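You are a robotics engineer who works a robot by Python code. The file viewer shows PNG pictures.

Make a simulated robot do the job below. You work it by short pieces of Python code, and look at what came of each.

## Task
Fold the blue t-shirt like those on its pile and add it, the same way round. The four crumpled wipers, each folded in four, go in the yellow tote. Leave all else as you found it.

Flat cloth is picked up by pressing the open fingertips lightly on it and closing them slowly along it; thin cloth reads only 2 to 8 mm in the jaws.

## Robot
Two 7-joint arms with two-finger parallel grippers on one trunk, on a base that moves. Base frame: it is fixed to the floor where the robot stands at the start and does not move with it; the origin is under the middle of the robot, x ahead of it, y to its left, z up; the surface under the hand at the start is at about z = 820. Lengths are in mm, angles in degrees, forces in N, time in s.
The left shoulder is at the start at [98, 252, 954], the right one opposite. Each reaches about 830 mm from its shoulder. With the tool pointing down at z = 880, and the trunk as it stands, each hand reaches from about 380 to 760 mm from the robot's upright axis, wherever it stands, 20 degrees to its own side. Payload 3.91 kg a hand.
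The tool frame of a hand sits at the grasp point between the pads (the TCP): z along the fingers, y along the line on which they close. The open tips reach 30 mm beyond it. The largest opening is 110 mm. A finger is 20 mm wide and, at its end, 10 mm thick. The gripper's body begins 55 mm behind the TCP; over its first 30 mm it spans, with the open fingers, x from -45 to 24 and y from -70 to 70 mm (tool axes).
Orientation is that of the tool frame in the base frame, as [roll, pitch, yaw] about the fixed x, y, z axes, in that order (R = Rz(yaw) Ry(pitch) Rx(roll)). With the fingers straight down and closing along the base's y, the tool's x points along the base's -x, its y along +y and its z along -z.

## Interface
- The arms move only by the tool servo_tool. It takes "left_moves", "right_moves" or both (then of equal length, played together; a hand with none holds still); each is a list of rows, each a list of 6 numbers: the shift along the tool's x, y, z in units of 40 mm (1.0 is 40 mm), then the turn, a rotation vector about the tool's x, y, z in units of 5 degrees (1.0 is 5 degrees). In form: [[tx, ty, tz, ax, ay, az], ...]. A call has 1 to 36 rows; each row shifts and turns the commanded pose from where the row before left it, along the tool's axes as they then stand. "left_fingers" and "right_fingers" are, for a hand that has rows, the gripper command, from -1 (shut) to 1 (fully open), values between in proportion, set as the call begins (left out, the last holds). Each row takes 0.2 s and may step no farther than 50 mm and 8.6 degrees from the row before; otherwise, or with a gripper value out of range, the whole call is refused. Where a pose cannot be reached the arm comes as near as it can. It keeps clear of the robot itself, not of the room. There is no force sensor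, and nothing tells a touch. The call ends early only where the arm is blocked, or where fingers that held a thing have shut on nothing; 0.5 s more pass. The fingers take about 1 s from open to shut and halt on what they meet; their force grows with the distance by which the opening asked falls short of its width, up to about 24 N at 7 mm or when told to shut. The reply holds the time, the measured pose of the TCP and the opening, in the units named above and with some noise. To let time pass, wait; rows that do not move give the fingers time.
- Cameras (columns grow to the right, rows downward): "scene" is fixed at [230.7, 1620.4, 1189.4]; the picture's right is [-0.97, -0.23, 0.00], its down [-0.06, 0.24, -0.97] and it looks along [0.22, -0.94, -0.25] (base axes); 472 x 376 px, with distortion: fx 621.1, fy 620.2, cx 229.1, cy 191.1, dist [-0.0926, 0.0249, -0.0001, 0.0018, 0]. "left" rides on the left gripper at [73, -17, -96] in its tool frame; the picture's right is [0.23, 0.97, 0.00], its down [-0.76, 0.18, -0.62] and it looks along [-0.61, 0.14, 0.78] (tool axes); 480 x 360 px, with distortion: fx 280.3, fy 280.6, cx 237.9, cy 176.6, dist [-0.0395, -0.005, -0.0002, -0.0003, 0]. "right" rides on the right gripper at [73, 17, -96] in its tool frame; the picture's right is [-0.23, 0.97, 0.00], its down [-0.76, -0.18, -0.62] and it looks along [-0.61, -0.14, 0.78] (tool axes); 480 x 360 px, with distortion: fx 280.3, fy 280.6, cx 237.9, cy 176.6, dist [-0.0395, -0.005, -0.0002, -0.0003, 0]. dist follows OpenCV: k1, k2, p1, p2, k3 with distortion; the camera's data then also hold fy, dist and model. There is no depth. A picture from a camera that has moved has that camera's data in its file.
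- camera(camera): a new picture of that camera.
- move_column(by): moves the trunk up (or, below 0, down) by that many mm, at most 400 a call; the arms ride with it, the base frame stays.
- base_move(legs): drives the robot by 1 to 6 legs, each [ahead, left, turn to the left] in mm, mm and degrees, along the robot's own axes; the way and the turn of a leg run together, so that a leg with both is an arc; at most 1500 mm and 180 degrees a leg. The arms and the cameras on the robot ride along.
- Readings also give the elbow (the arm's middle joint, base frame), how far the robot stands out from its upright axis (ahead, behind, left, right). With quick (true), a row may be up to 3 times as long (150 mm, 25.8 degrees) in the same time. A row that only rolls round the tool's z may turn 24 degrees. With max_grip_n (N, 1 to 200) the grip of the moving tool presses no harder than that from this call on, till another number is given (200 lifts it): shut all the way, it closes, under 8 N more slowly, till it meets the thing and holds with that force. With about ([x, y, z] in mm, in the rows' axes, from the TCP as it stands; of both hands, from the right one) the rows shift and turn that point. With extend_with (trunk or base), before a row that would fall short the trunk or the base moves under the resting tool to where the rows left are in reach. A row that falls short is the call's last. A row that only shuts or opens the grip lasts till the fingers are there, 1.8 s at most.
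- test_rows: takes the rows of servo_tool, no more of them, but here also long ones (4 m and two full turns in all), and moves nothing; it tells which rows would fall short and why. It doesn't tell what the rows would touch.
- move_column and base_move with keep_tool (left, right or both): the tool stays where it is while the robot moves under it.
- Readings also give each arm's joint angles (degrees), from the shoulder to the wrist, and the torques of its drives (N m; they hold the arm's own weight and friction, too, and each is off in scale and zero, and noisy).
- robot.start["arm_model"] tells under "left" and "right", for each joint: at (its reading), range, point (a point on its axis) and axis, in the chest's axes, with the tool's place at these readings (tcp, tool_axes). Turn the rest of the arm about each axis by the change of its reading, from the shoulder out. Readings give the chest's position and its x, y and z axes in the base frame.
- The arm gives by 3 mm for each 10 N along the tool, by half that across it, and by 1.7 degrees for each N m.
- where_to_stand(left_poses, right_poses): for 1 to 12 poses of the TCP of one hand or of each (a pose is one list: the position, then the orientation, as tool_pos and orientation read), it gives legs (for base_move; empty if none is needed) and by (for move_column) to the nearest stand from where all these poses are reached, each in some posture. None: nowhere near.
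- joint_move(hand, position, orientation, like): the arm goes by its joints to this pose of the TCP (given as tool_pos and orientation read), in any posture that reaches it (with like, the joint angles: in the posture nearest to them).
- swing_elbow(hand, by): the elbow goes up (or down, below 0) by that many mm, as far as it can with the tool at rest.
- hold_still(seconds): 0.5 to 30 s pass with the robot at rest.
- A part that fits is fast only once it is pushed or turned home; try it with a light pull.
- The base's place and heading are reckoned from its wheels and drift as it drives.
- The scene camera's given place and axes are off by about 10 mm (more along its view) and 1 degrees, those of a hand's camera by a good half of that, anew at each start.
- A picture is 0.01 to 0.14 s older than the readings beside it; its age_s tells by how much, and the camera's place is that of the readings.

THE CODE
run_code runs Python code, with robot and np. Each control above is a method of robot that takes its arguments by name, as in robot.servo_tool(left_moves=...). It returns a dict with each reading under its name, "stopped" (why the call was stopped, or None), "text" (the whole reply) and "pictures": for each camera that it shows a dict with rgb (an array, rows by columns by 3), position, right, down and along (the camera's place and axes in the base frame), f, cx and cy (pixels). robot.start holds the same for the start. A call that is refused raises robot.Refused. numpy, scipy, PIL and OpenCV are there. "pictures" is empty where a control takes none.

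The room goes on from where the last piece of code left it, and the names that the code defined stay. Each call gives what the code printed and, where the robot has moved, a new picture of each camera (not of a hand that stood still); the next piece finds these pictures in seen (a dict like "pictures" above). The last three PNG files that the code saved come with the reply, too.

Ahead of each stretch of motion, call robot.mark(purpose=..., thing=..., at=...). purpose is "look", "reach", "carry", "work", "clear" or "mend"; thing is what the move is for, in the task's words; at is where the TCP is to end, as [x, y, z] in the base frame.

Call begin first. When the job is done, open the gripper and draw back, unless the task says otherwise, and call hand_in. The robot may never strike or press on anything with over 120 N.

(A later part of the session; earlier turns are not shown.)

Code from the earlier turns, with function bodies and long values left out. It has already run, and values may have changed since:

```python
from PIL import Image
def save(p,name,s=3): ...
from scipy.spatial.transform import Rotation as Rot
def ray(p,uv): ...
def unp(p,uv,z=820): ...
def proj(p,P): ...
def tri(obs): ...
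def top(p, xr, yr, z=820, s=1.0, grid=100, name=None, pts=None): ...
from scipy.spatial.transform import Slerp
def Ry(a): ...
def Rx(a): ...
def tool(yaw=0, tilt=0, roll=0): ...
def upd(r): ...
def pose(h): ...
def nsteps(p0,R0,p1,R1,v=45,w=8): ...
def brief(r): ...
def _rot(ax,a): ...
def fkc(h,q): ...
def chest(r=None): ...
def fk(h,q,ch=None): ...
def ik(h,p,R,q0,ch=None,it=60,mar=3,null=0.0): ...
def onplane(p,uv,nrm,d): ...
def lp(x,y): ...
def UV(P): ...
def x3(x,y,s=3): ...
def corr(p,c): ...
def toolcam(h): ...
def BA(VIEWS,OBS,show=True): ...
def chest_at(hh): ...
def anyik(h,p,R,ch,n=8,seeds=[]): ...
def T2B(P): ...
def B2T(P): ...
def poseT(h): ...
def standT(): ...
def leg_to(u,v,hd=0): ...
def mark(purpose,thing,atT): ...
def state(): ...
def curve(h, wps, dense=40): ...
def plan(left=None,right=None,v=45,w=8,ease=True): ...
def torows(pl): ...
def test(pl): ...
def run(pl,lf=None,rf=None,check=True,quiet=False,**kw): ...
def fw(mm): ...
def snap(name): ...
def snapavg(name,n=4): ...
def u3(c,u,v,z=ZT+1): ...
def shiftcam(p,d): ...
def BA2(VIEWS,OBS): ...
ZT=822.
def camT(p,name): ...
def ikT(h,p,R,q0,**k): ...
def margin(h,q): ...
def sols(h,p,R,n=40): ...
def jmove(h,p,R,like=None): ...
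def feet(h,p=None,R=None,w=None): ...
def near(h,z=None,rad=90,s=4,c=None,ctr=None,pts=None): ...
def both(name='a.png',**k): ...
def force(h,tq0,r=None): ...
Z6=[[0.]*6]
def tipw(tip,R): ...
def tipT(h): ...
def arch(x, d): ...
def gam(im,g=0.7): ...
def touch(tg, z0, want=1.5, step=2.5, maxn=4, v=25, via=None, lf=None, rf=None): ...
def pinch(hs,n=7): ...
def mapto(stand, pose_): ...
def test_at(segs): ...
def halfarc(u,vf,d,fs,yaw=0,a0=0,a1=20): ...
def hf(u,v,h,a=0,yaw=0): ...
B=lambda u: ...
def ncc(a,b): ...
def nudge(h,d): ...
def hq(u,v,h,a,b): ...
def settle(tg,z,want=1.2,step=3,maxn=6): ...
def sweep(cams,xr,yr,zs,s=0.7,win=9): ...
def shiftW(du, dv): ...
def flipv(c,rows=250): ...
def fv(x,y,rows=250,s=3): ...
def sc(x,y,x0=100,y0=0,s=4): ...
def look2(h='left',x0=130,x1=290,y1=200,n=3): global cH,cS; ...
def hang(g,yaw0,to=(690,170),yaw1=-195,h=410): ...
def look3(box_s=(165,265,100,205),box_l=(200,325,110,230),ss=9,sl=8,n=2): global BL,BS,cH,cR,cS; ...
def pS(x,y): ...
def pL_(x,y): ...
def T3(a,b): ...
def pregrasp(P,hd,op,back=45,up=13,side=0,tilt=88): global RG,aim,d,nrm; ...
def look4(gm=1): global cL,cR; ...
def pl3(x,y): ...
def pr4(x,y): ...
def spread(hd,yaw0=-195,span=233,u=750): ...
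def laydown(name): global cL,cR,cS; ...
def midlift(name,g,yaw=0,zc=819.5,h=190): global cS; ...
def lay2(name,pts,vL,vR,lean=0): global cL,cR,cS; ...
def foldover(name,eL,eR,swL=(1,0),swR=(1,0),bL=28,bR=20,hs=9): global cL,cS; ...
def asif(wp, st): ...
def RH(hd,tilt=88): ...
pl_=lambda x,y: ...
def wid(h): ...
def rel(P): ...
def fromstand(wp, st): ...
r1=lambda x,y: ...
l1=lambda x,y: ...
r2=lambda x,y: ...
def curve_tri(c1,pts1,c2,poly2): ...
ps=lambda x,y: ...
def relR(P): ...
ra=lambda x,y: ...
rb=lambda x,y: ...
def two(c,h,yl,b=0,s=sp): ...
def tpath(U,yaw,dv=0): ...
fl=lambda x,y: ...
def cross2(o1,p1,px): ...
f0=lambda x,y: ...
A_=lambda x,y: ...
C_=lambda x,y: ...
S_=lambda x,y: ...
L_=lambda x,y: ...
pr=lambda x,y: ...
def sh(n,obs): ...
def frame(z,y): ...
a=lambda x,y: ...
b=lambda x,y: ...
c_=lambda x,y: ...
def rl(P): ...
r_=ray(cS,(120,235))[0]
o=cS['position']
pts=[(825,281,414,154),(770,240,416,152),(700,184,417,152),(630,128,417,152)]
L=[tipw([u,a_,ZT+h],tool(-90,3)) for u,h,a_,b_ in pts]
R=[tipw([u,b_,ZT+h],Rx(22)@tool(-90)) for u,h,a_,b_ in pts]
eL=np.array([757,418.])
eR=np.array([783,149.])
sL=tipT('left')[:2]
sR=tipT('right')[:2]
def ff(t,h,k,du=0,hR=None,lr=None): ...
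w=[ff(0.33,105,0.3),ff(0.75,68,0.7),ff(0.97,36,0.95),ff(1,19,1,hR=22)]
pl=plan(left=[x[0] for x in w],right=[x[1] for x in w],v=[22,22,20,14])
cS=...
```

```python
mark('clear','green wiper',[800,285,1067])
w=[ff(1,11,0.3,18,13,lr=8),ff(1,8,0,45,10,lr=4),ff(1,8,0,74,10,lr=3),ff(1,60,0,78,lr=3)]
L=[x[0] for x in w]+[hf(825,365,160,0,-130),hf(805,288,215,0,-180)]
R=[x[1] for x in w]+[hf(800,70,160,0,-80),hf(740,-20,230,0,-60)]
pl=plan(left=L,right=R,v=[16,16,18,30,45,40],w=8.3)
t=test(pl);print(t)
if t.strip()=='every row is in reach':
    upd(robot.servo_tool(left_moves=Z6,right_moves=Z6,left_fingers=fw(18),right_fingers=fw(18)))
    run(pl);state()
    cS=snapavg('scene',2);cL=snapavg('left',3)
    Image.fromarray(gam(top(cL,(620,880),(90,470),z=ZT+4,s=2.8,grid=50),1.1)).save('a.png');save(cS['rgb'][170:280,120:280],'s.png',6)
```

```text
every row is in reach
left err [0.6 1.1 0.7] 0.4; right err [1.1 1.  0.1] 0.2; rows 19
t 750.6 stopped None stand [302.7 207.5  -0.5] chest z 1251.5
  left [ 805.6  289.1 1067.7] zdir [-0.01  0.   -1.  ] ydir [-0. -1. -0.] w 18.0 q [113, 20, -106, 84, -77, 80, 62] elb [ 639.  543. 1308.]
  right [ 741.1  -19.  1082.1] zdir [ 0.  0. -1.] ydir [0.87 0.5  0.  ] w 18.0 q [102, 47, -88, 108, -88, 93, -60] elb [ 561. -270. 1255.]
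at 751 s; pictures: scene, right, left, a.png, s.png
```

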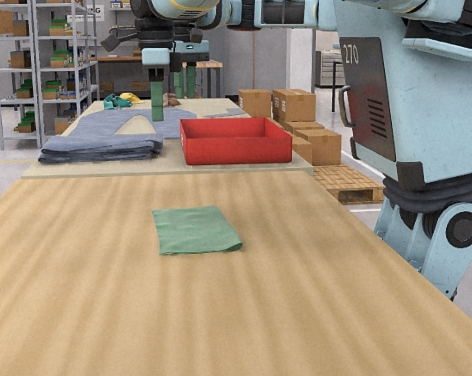

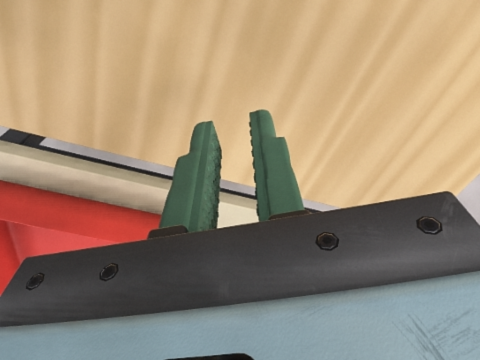

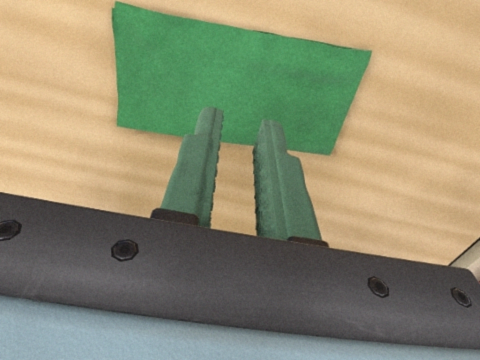

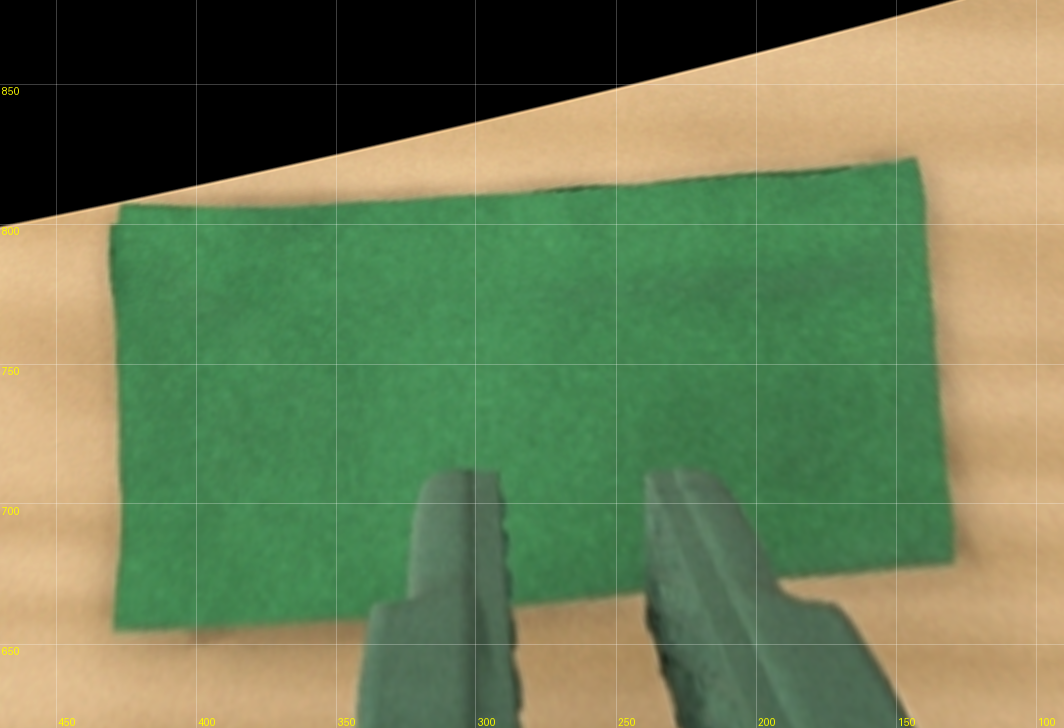

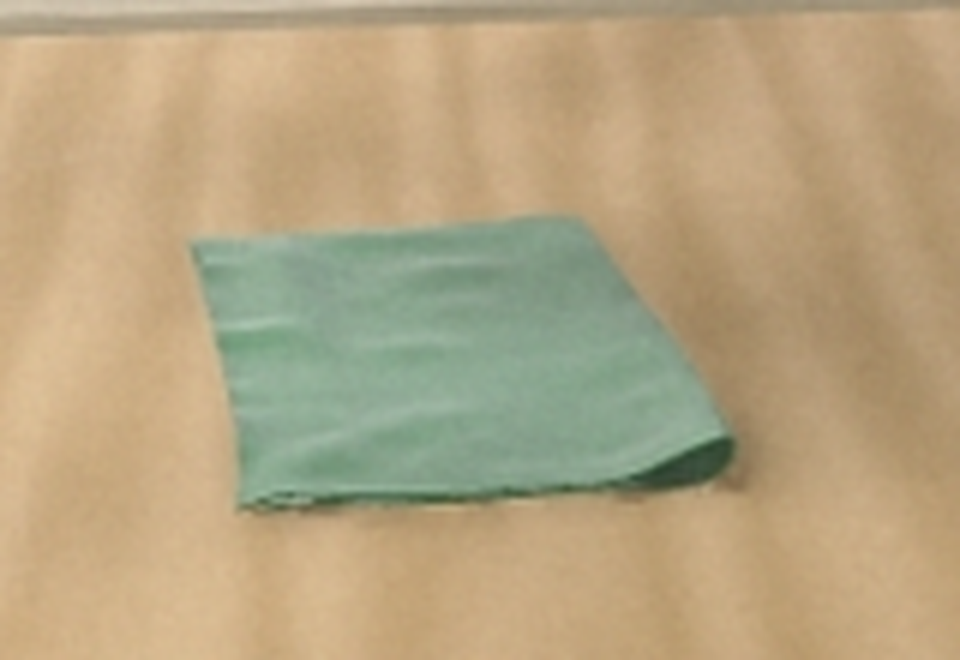

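```python
ctr=np.array([739,283.]);Rc=tool(-176)
mark('reach','green wiper',[*ctr,ZT+30])
run(plan(left=[tipw([760,285,ZT+95],tool(-177)),tipw([*ctr,ZT+16],Rc)],v=[40,25]),lf=fw(96))
z=settle({'left':(ctr,Rc)},{'left':820.0},want=2.0,step=1.5,maxn=4)
cL=snapavg('left',2);save(cL['rgb'],'l.png',2)
state()
```

```text
left err [ 0.4 -1.  -0.6] 0.7; rows 8
give {'left': 2.1} tip z {'left': 822.1}
t 753.4 stopped None stand [302.7 207.5  -0.5] chest z 1250.5
  left [739.3 283.  852.1] zdir [ 0.  0. -1.] ydir [ 0.07 -1.    0.  ] w 96.0 q [96, 17, -119, 89, -95, 59, 80] elb [ 645.  529. 1202.]
  right [ 740.5  -19.2 1082.3] zdir [ 0.  0. -1.] ydir [0.87 0.5  0.  ] w 18.0 q [102, 47, -88, 108, -88, 93, -60] elb [ 562. -270. 1254.]
at 754 s; pictures: scene, left, l.png
```

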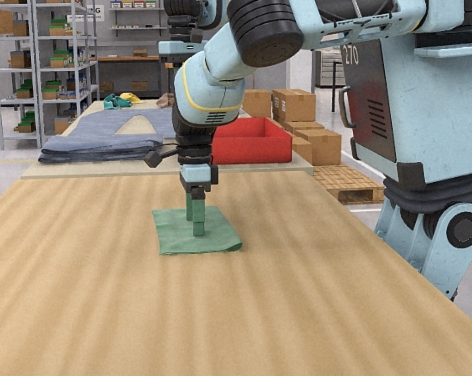

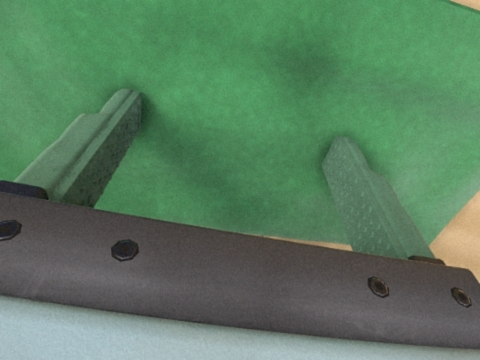

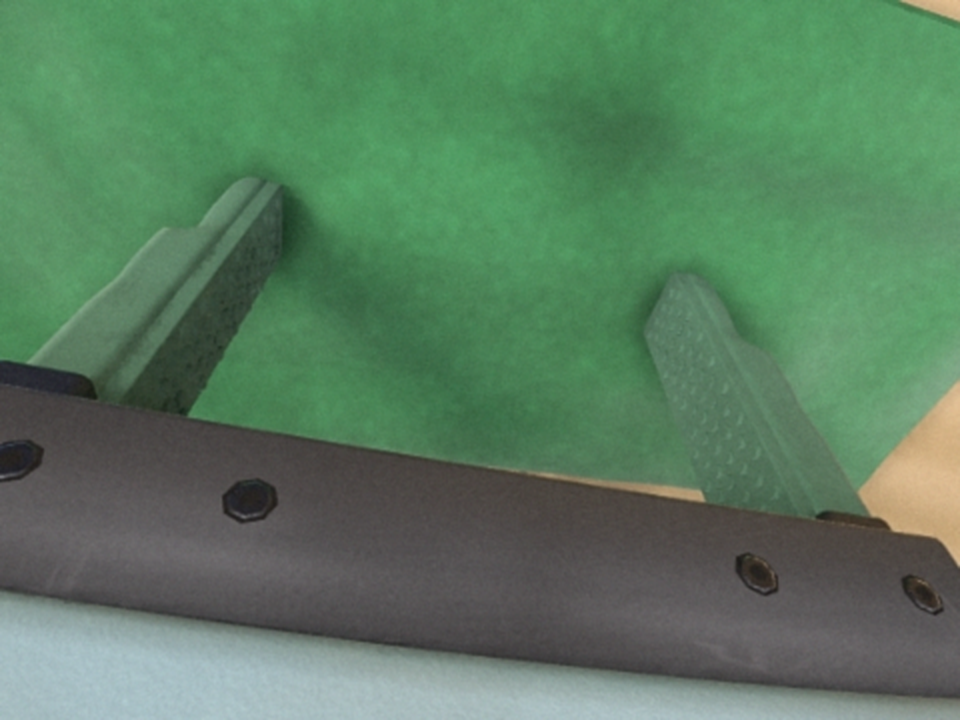

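```python
mark('work','green wiper',[*ctr,ZT+55])
pinch(['left'],7);pinch(['left'],200)
run(plan(left=[tipw([*ctr,ZT+25],Rc)],v=12));print(wid('left'))
cS=snapavg('scene',3);cL=snapavg('left',2);save(cS['rgb'][170:280,120:280],'s.png',6);save(cL['rgb'],'l.png',2)
```

```text
pinch {'left': 21.6} None 759.3
pinch {'left': 12.0} None 760.3
left err [-0.2 -0.2 -2.3] 0.3; rows 4
4.5
at 762 s; pictures: scene, left, s.png, l.png
```

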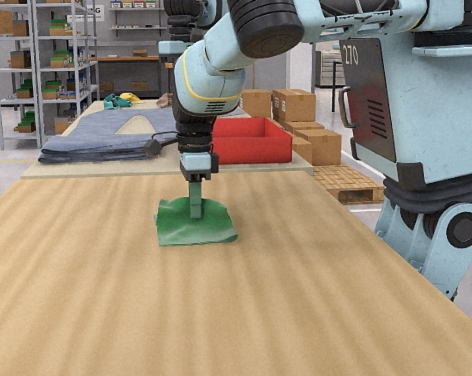

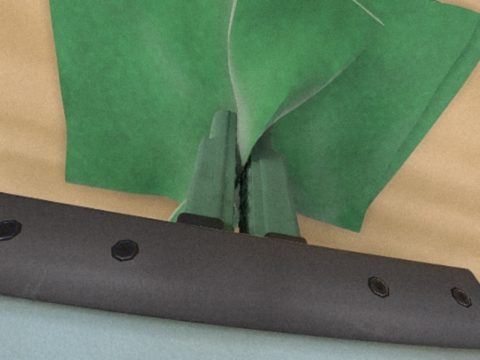

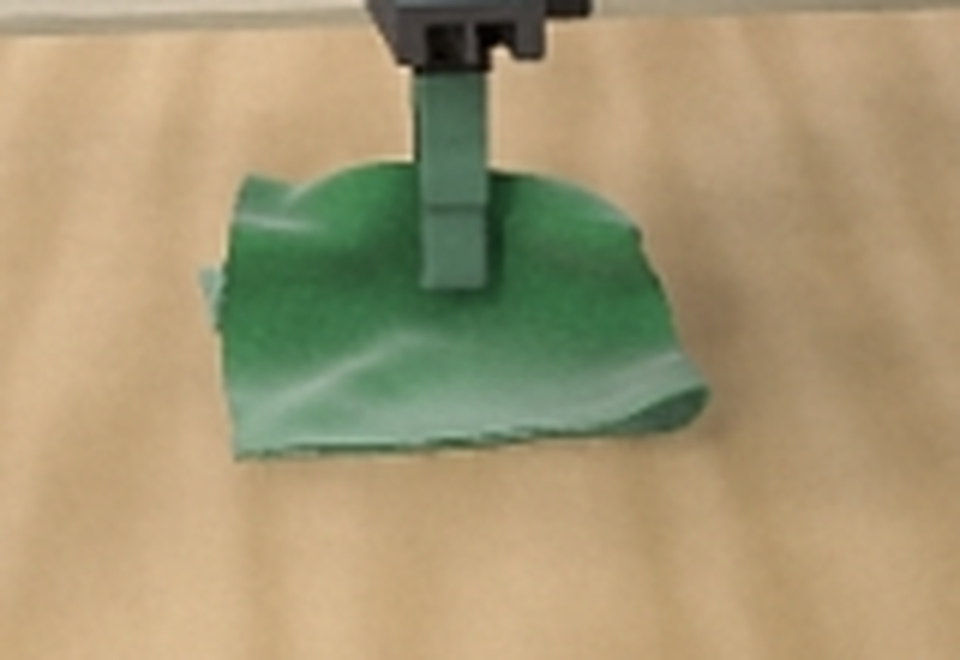

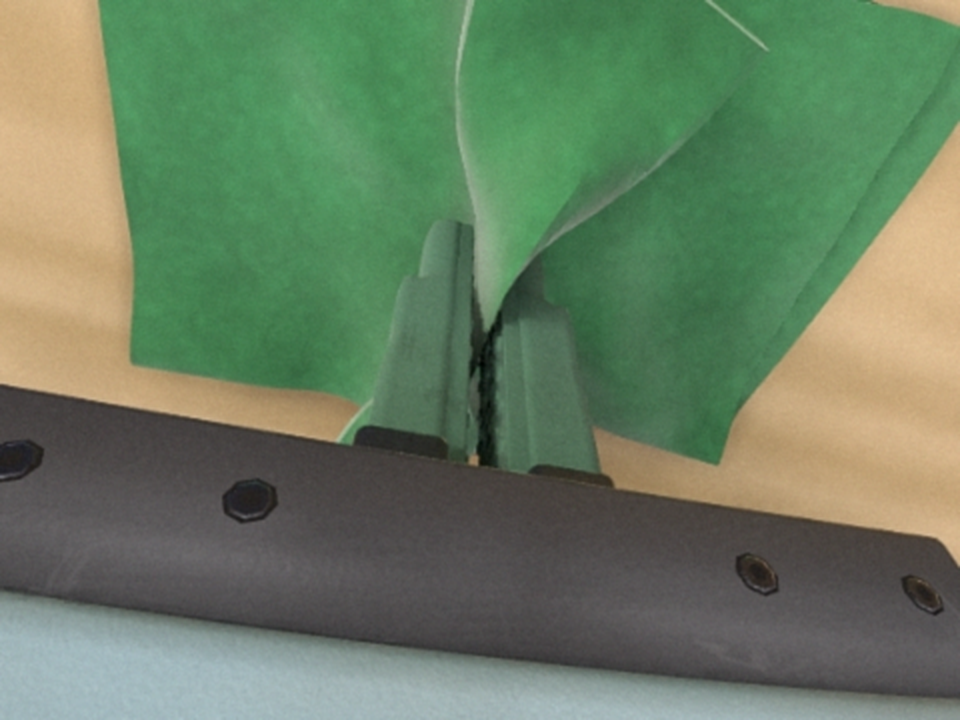

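```python
pl=plan(left=[tipw([*ctr,ZT+130],Rc),tipw([745,290,ZT+250],tool(-178))],v=[20,28])
mark('carry','green wiper',pl['left'][-1][0])
run(pl);upd(robot.hold_still(seconds=1));print(wid('left'));state()
cS=snapavg('scene',4);cL=snapavg('left',2);save(cS['rgb'][70:210,130:260],'s.png',7);save(cL['rgb'],'l.png',2)
```

```text
left err [ 0.2  0.2 -0.1] 0.3; rows 11
4.5
t 765.4 stopped None stand [302.7 207.5  -0.5] chest z 1250.6
  left [ 745.2  290.3 1101.8] zdir [ 0. -0. -1.] ydir [ 0.04 -1.    0.  ] w 4.5 q [119, 25, -106, 100, -75, 80, 74] elb [ 624.  572. 1338.]
  right [ 740.9  -19.4 1081.9] zdir [ 0.  0. -1.] ydir [0.87 0.5  0.  ] w 18.0 q [102, 47, -88, 108, -88, 93, -60] elb [ 562. -270. 1254.]
at 766 s; pictures: scene, left, s.png, l.png
```

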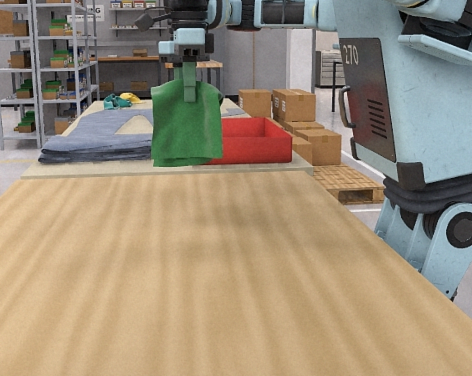

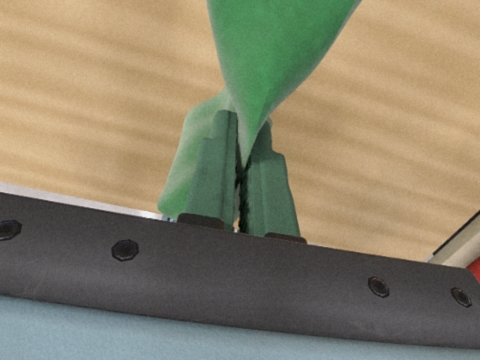

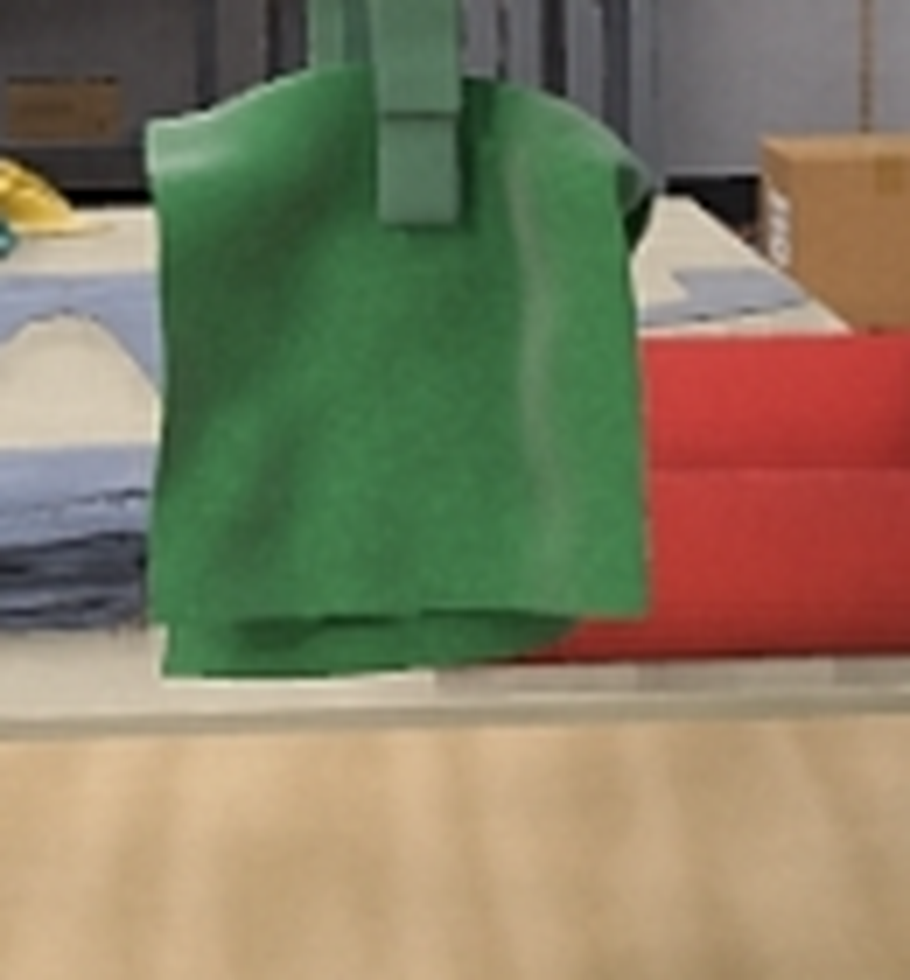

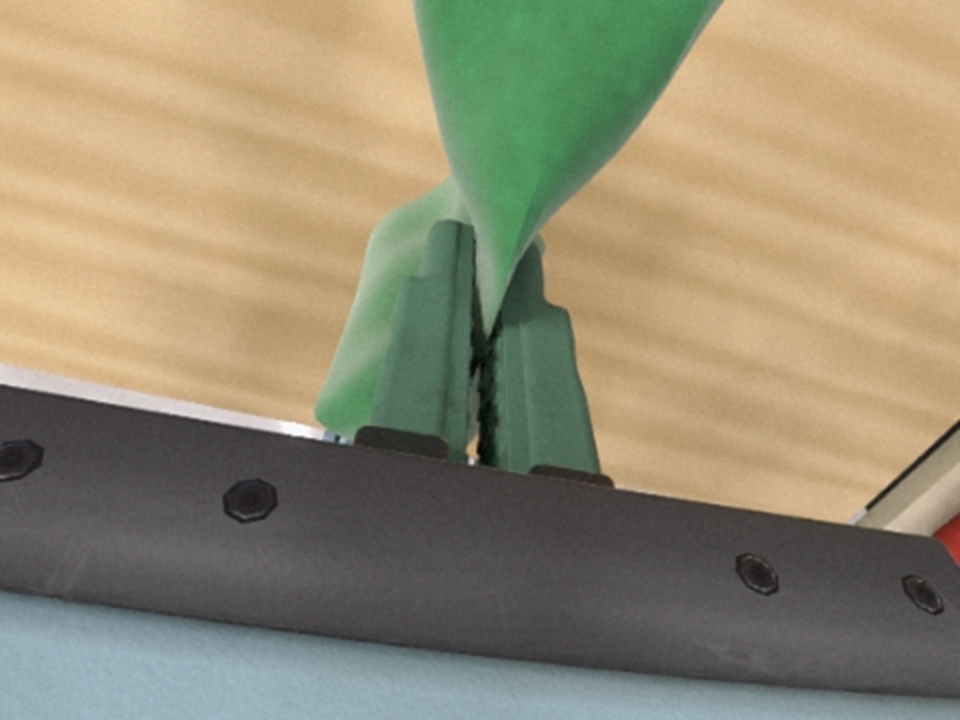

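```python
print(unp(cL,(160,205),965).round(0),unp(cL,(190,110),965).round(0),unp(cL,(272,122),950).round(0))
mark('carry','green wiper',[731,873,1102])
r=upd(robot.base_move(legs=[leg_to(295,985,-25)]));state();print(wid('left'))
cS=snapavg('scene',2);cL=snapavg('left',2);save(cS['rgb'],'s.png',2);save(cL['rgb'],'l.png',2)
```

```text
[568. 337. 965.] [695. 323. 965.] [696. 245. 950.]
t 773.2 stopped None stand [ 290.4 1008.2  -23.1] chest z 1250.7
  left [ 731.4  913.8 1102. ] zdir [-0. -0. -1.] ydir [-0.35 -0.94  0.01] w 4.5 q [119, 25, -106, 100, -75, 80, 74] elb [ 727. 1220. 1338.]
  right [ 608.4  629.7 1081.8] zdir [ 0.  0. -1.] ydir [0.99 0.12 0.  ] w 18.0 q [102, 47, -88, 108, -88, 93, -60] elb [ 346.  467. 1254.]
4.5
at 775 s; pictures: scene, right, left, s.png, l.png
```

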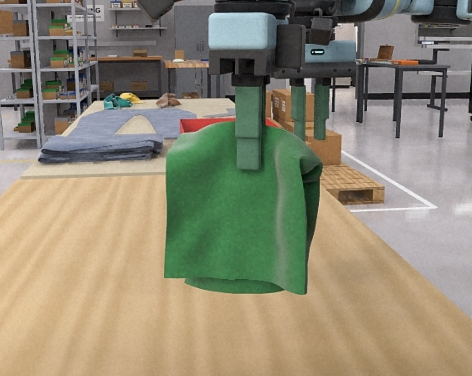

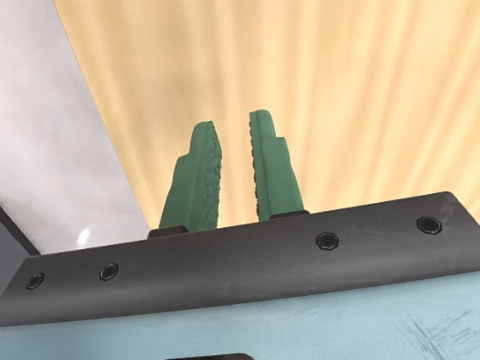

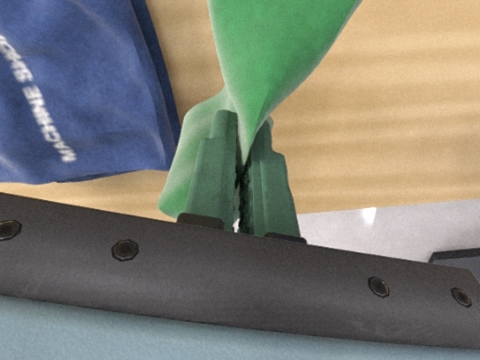

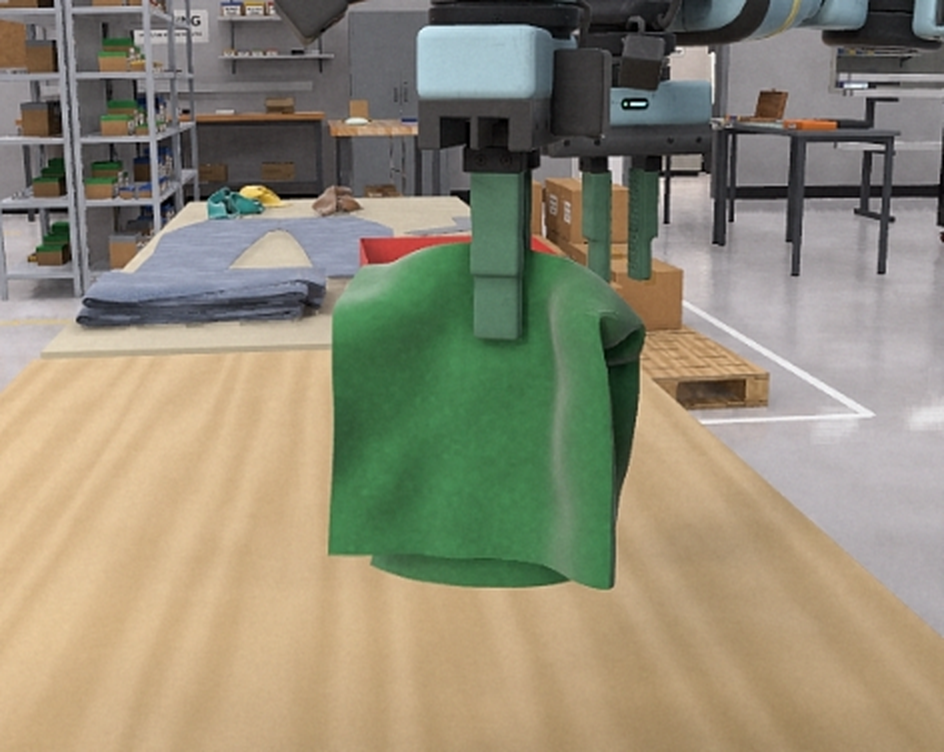

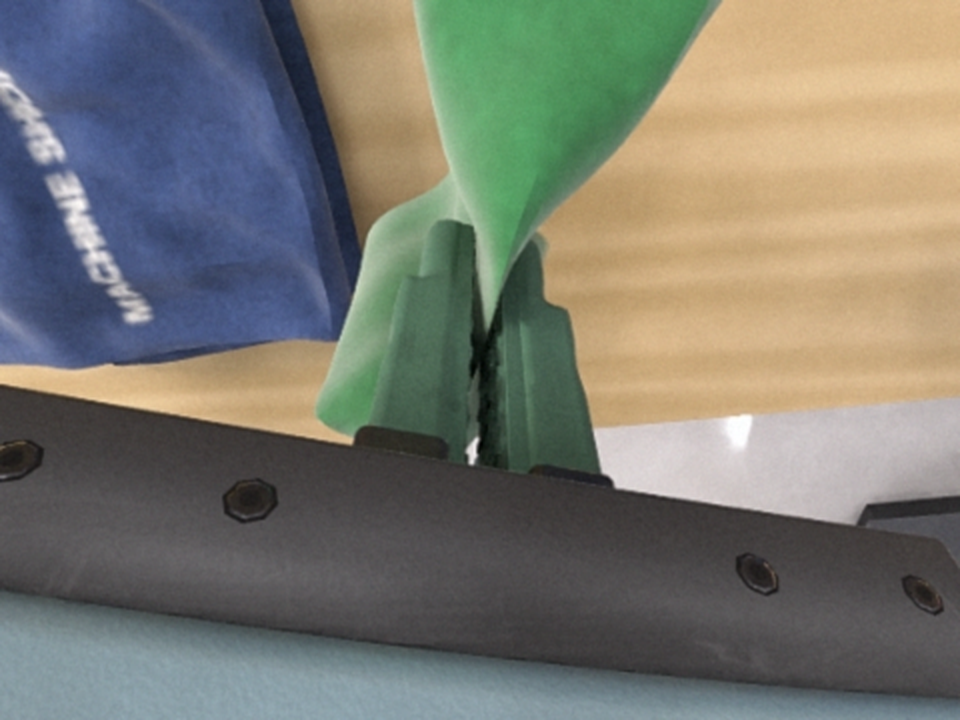

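```python
p1=np.array([745.2,290.3,1101.8]);R1=tool(-178);p2,R2=poseT('left')
def intool(c,p,R):
    q=dict(c);q['position']=R.T@(np.array(c['position'])-p)
    for k in('right','down','along'):q[k]=R.T@np.array(c[k])
    return q
c1=intool(cS,p1,R1);c2=intool(cS,p2,R2);c3=intool(cL,p2,R2)
ft=np.array([0,-12,30.])
f1=lambda x,y:np.array(sc(x,y,130,70,7));f2=lambda x,y:np.array(sc(x,y,0,0,2))
o1=proj(c1,ft)[0]-f1(420,222);o2=proj(c2,ft)[0]-f2(497,338);print(o1,o2)
for n,a1,a2 in (('+v half, +u corner',(153,622),(330,554)),('+v half, -u corner',(648,612),(612,588)),('-v half,+u corner',(163,675),(372,565))):
    P,e=tri([(c1,f1(*a1)+o1),(c2,f2(*a2)+o2)]);print(n,'du,dv,down',P[0].round(),(-P[1]).round(),(P[2]-30).round(),e,proj(c3,P).round())
for px in ((190,110),(225,90),(272,122),(160,205)):
    o=c3['position'];d=ray(c3,px)[0]
    print(px,[(o+d*(z+30-o[2])/d[2]).round()*[1,-1,1] for z in (0,60,110,125)])
save(gam(cS['rgb'][110:305,150:335],1.3),'s.png',5.5);save(gam(cL['rgb'][60:230,140:310],1.3),'l.png',5)
```

```text
[-2.80347182  1.42549087] [-18.58912729   1.09677824]
+v half, +u corner du,dv,down 74.0 30.0 100.0 [array([-0.2, -0.4]), array([0.4, 0.8])] [[222. -60.]]
+v half, -u corner du,dv,down -56.0 36.0 101.0 [array([-0.2, -0.2]), array([0.4, 0.6])] [[187. 119.]]
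-v half,+u corner du,dv,down 71.0 -16.0 124.0 [array([-0.2, -0.3]), array([0.4, 0.7])] [[287. -35.]]
(190, 110) [array([ 4., 26., 30.]), array([-26.,  31.,  90.]), array([-51.,  35., 140.]), array([-59.,  36., 155.])]
(225, 90) [array([18., 11., 30.]), array([-6., 10., 90.]), array([-25.,   8., 140.]), array([-31.,   8., 155.])]
(272, 122) [array([  8., -14.,  30.]), array([-21., -28.,  90.]), array([-45., -40., 140.]), array([-52., -44., 155.])]
(160, 205) [array([-63.,  36.,  30.]), array([-126.,   46.,   90.]), array([-179.,   54.,  140.]), array([-195.,   57.,  155.])]
at 775 s; pictures: s.png, l.png
```

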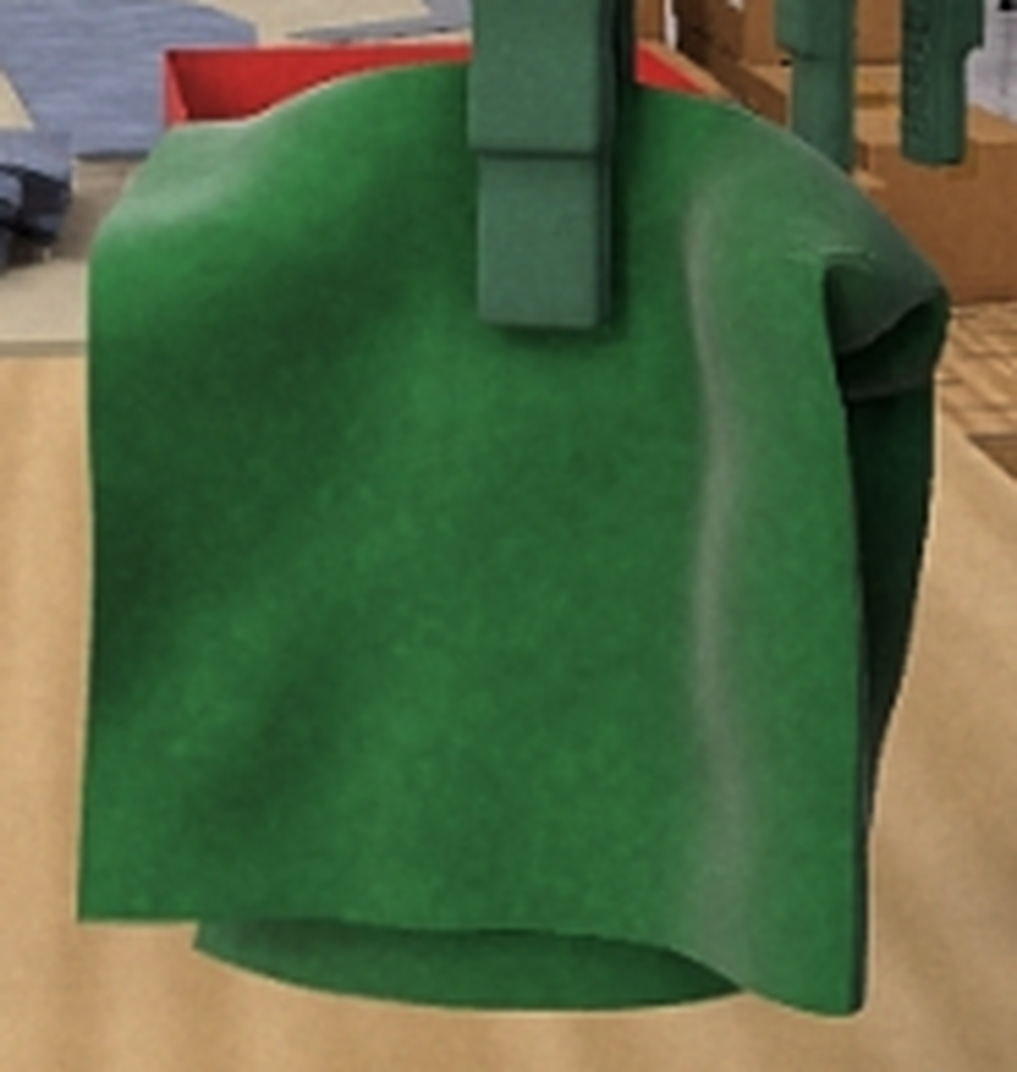

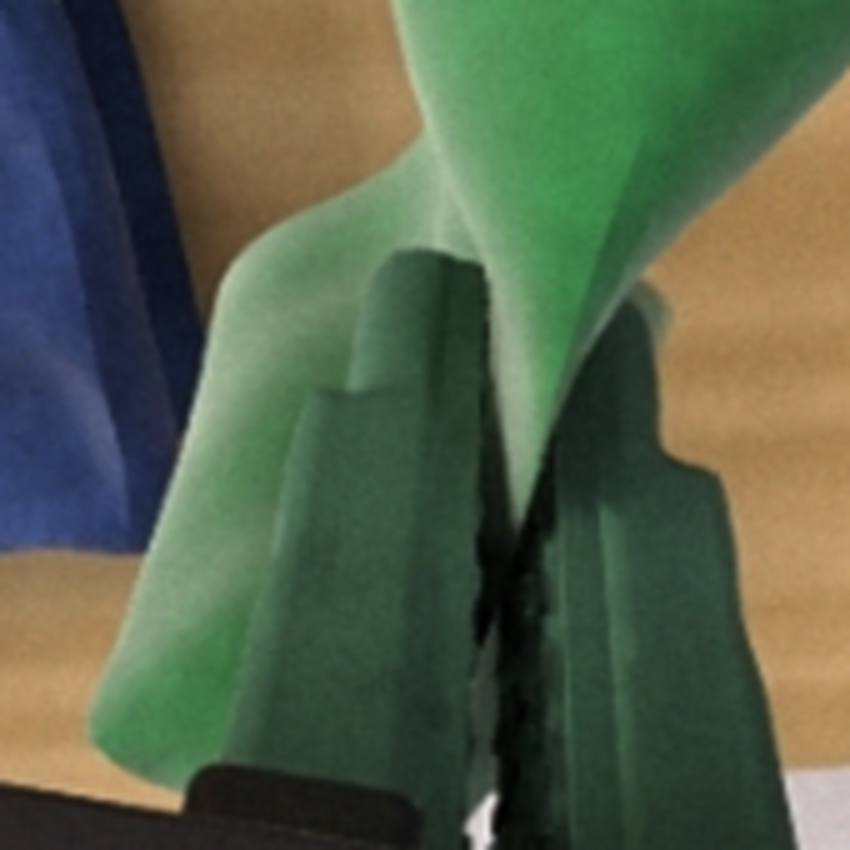

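```python
pl=plan(left=[hf(865,985,255,4,-190),hf(1003,1095,215,22,-180)],v=[35,28])
print(test(pl))
full=plan(left=[hf(865,985,255,4,-190),hf(1003,1095,215,22,-180),hf(1008,1152,146,31,-180),hf(1008,1226,92,30,-180),hf(1008,1287,55,18,-180),hf(1008,1322,32,6,-180),hf(1008,1360,22,0,-180)],v=30);print(test(full))
mark('carry','green wiper',pl['left'][-1][0])
run(pl);state()
cL=snapavg('left',3);save(cL['rgb'],'l.png',2)
Image.fromarray(top(cL,(840,1170),(950,1450),z=ZT+15,s=2,grid=50)).save('a.png')
```

```text
every row is in reach
every row is in reach
left err [-0.4 -0.1  0.5] 0.2; rows 13
t 778.0 stopped None stand [ 290.5 1008.3  -23.1] chest z 1250.5
  left [1002.6 1106.2 1065.3] zdir [-0.   -0.37 -0.93] ydir [-0.   -0.93  0.37] w 4.5 q [104, 43, -99, 53, -65, 75, 30] elb [ 730. 1319. 1259.]
  right [ 608.1  629.6 1081.9] zdir [ 0.  0. -1.] ydir [0.99 0.12 0.  ] w 18.0 q [102, 47, -88, 108, -88, 93, -60] elb [ 346.  467. 1254.]
at 779 s; pictures: scene, left, l.png, a.png
```

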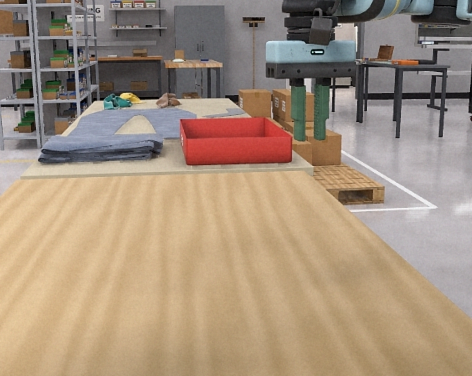

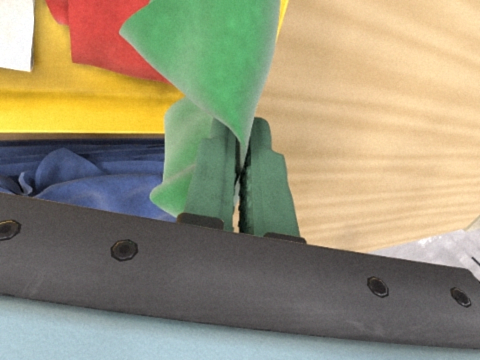

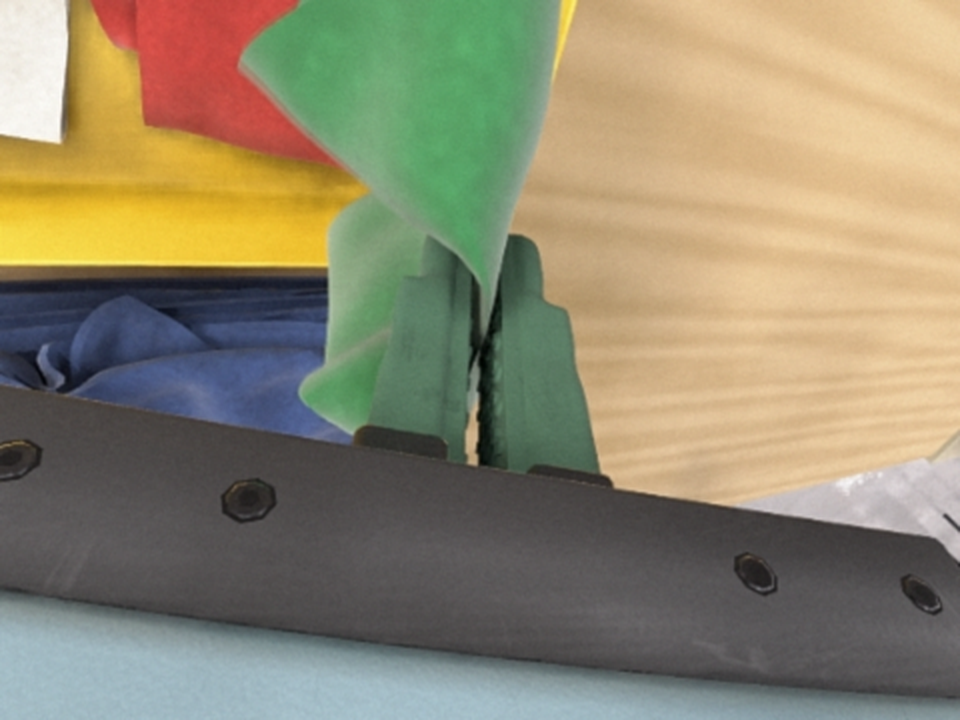

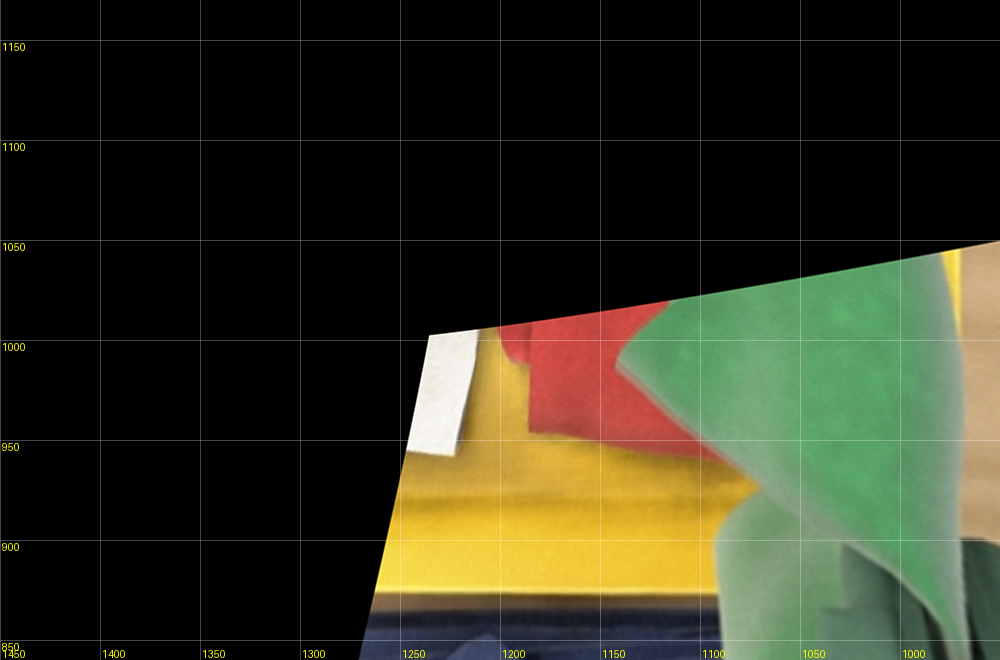

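```python
pl=plan(left=[hf(1008,1150,148,31,-180),hf(1008,1226,93,30,-180),hf(1008,1288,55,18,-180),hf(1008,1324,33,6,-180)],v=[26,24,22,16])
mark('carry','green wiper',pl['left'][-1][0])
run(pl);state()
cL=snapavg('left',3);save(cL['rgb'],'l.png',2.4)
Image.fromarray(top(cL,(860,1130),(1100,1450),z=ZT+22,s=2.6,grid=50)).save('a.png')
```

```text
left err [0.3 0.6 0.4] 0.2; rows 14
t 782.0 stopped None stand [ 290.5 1008.3  -23.1] chest z 1250.5
  left [1008.3 1327.7  885.2] zdir [ 0.   -0.11 -0.99] ydir [ 0.   -0.99  0.11] w 4.5 q [85, 46, -101, 28, -68, 70, 1] elb [ 715. 1338. 1172.]
  right [ 608.3  629.5 1081.7] zdir [ 0.  0. -1.] ydir [0.99 0.12 0.  ] w 18.0 q [102, 47, -88, 108, -88, 93, -60] elb [ 346.  467. 1254.]
at 782 s; pictures: scene, left, l.png, a.png
```

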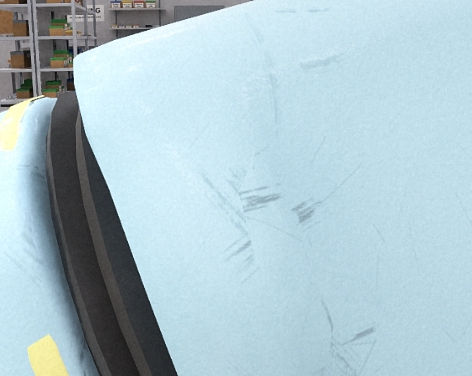

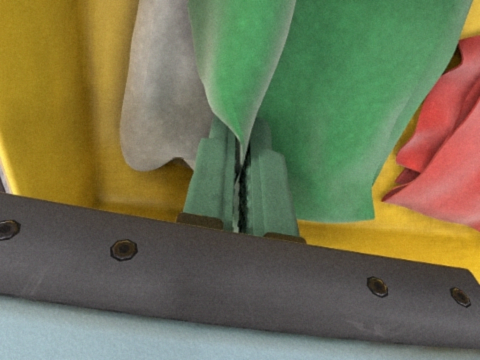

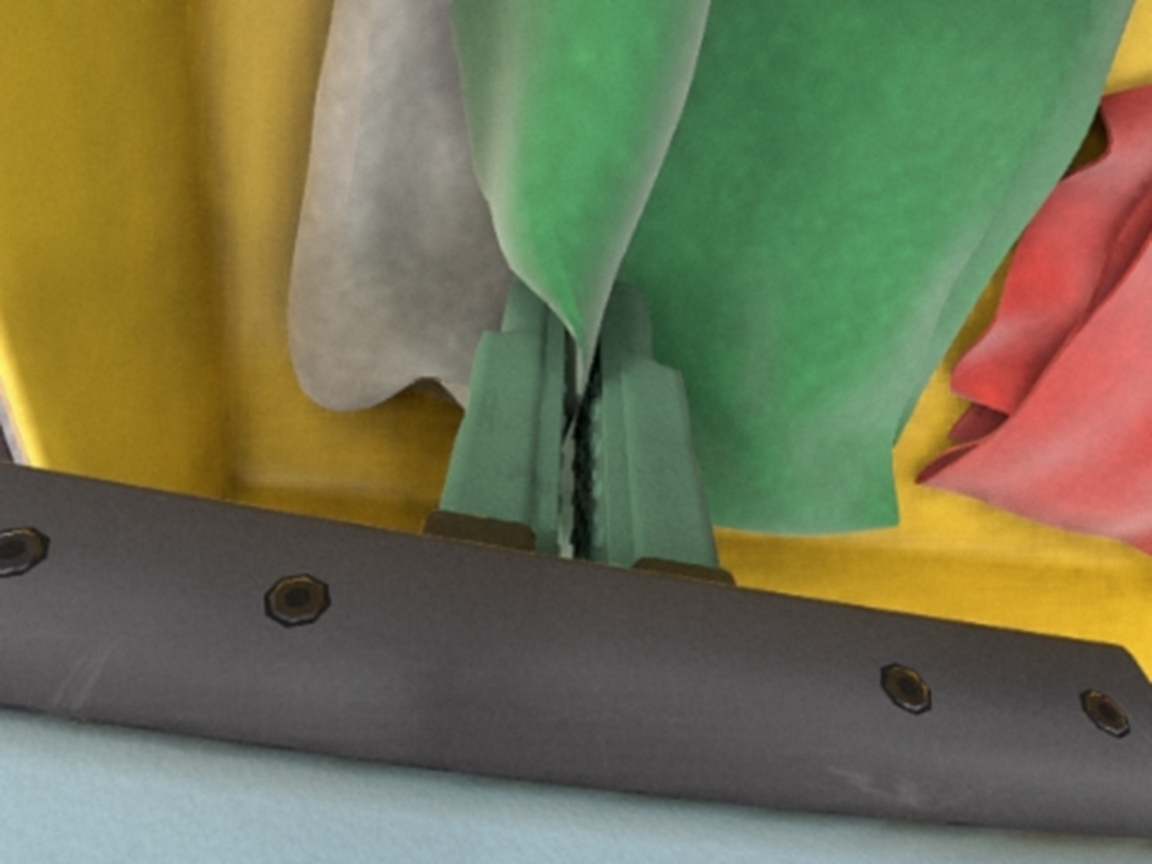

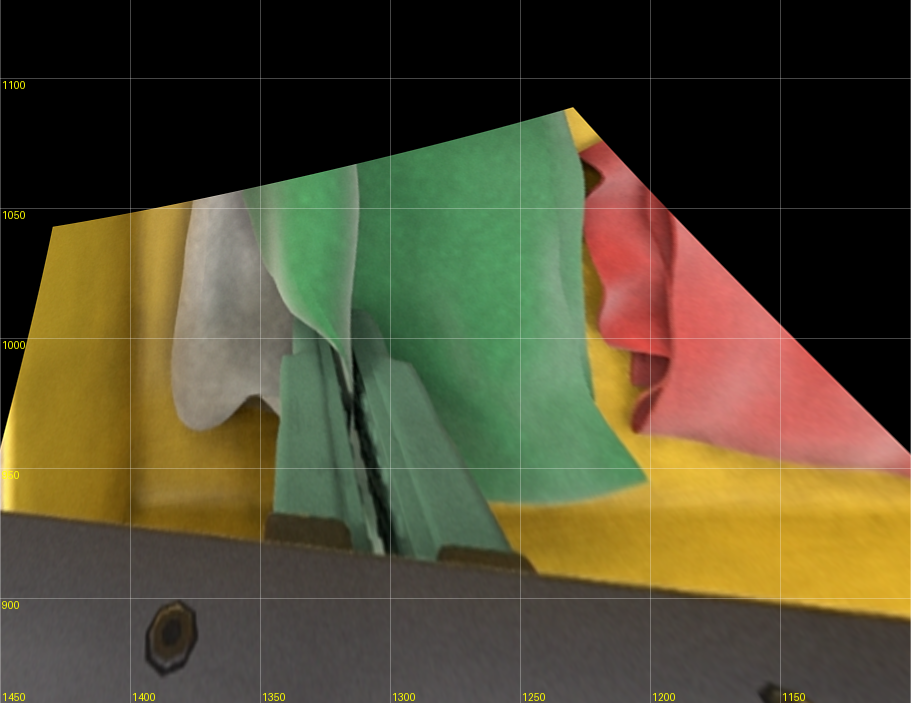

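```python
cL=snapavg('left',8)
im=cL['rgb'][0:240,230:480].astype(float)
g_=im[...,1]-0.0*im[...,0];lum=im.mean(2)
lo,hi=np.percentile(lum[20:200,60:170],[1,99]);e=np.clip((im-lo*0.7)/(hi*1.15-lo*0.7),0,1)*255
save(e.astype('u1'),'l.png',4.2)
```

```text
at 782 s; pictures: l.png
```

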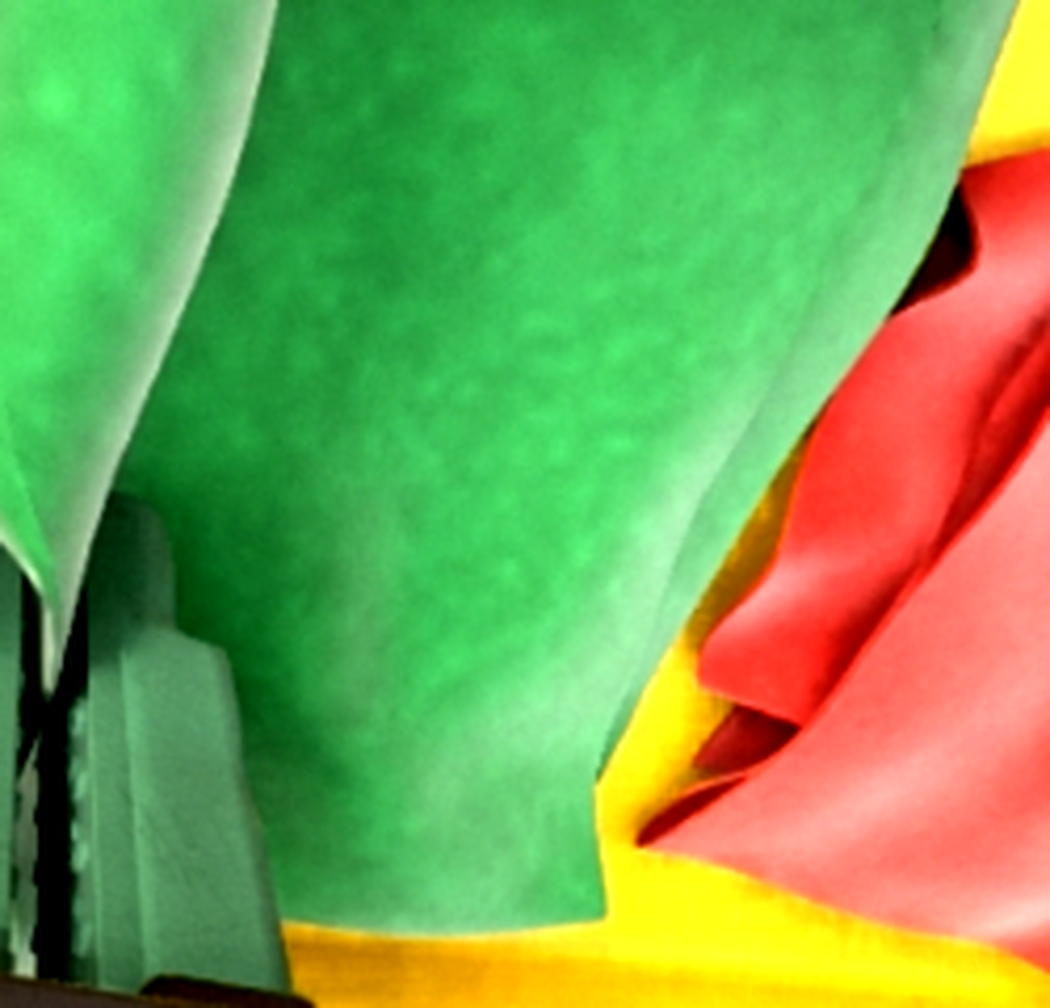

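```python
pl=plan(left=[hf(1008,1338,27,3,-180),hf(1008,1362,25,0,-180),hf(1008,1364,70,0,-180),hf(1005,1310,165,0,-215),hf(1000,1180,215,0,-265)],v=[12,14,25,40,40],w=8.3)
t=test(pl);print(t)
if t.strip()=='every row is in reach':
    mark('clear','green wiper',pl['left'][-1][0])
    upd(robot.servo_tool(left_moves=Z6,left_fingers=fw(20)))
    run(pl);state()
    cL=snapavg('left',4);save(cL['rgb'][:250],'l.png',2.6)
    Image.fromarray(top(cL,(860,1160),(1100,1450),z=ZT+18,s=2.8,grid=50)).save('a.png')
```

```text
every row is in reach
left err [-0.  -0.9 -0.9] 0.2; rows 16
t 786.6 stopped None stand [ 290.5 1008.3  -23.1] chest z 1250.9
  left [1000.  1179.1 1066.1] zdir [-0. -0. -1.] ydir [-1.   -0.09  0.  ] w 19.5 q [108, 43, -104, 54, -80, 86, -52] elb [ 727. 1322. 1273.]
  right [ 608.2  629.7 1081.8] zdir [ 0.  0. -1.] ydir [0.99 0.12 0.  ] w 18.0 q [102, 47, -88, 108, -88, 93, -60] elb [ 346.  467. 1255.]
at 787 s; pictures: scene, left, l.png, a.png
```

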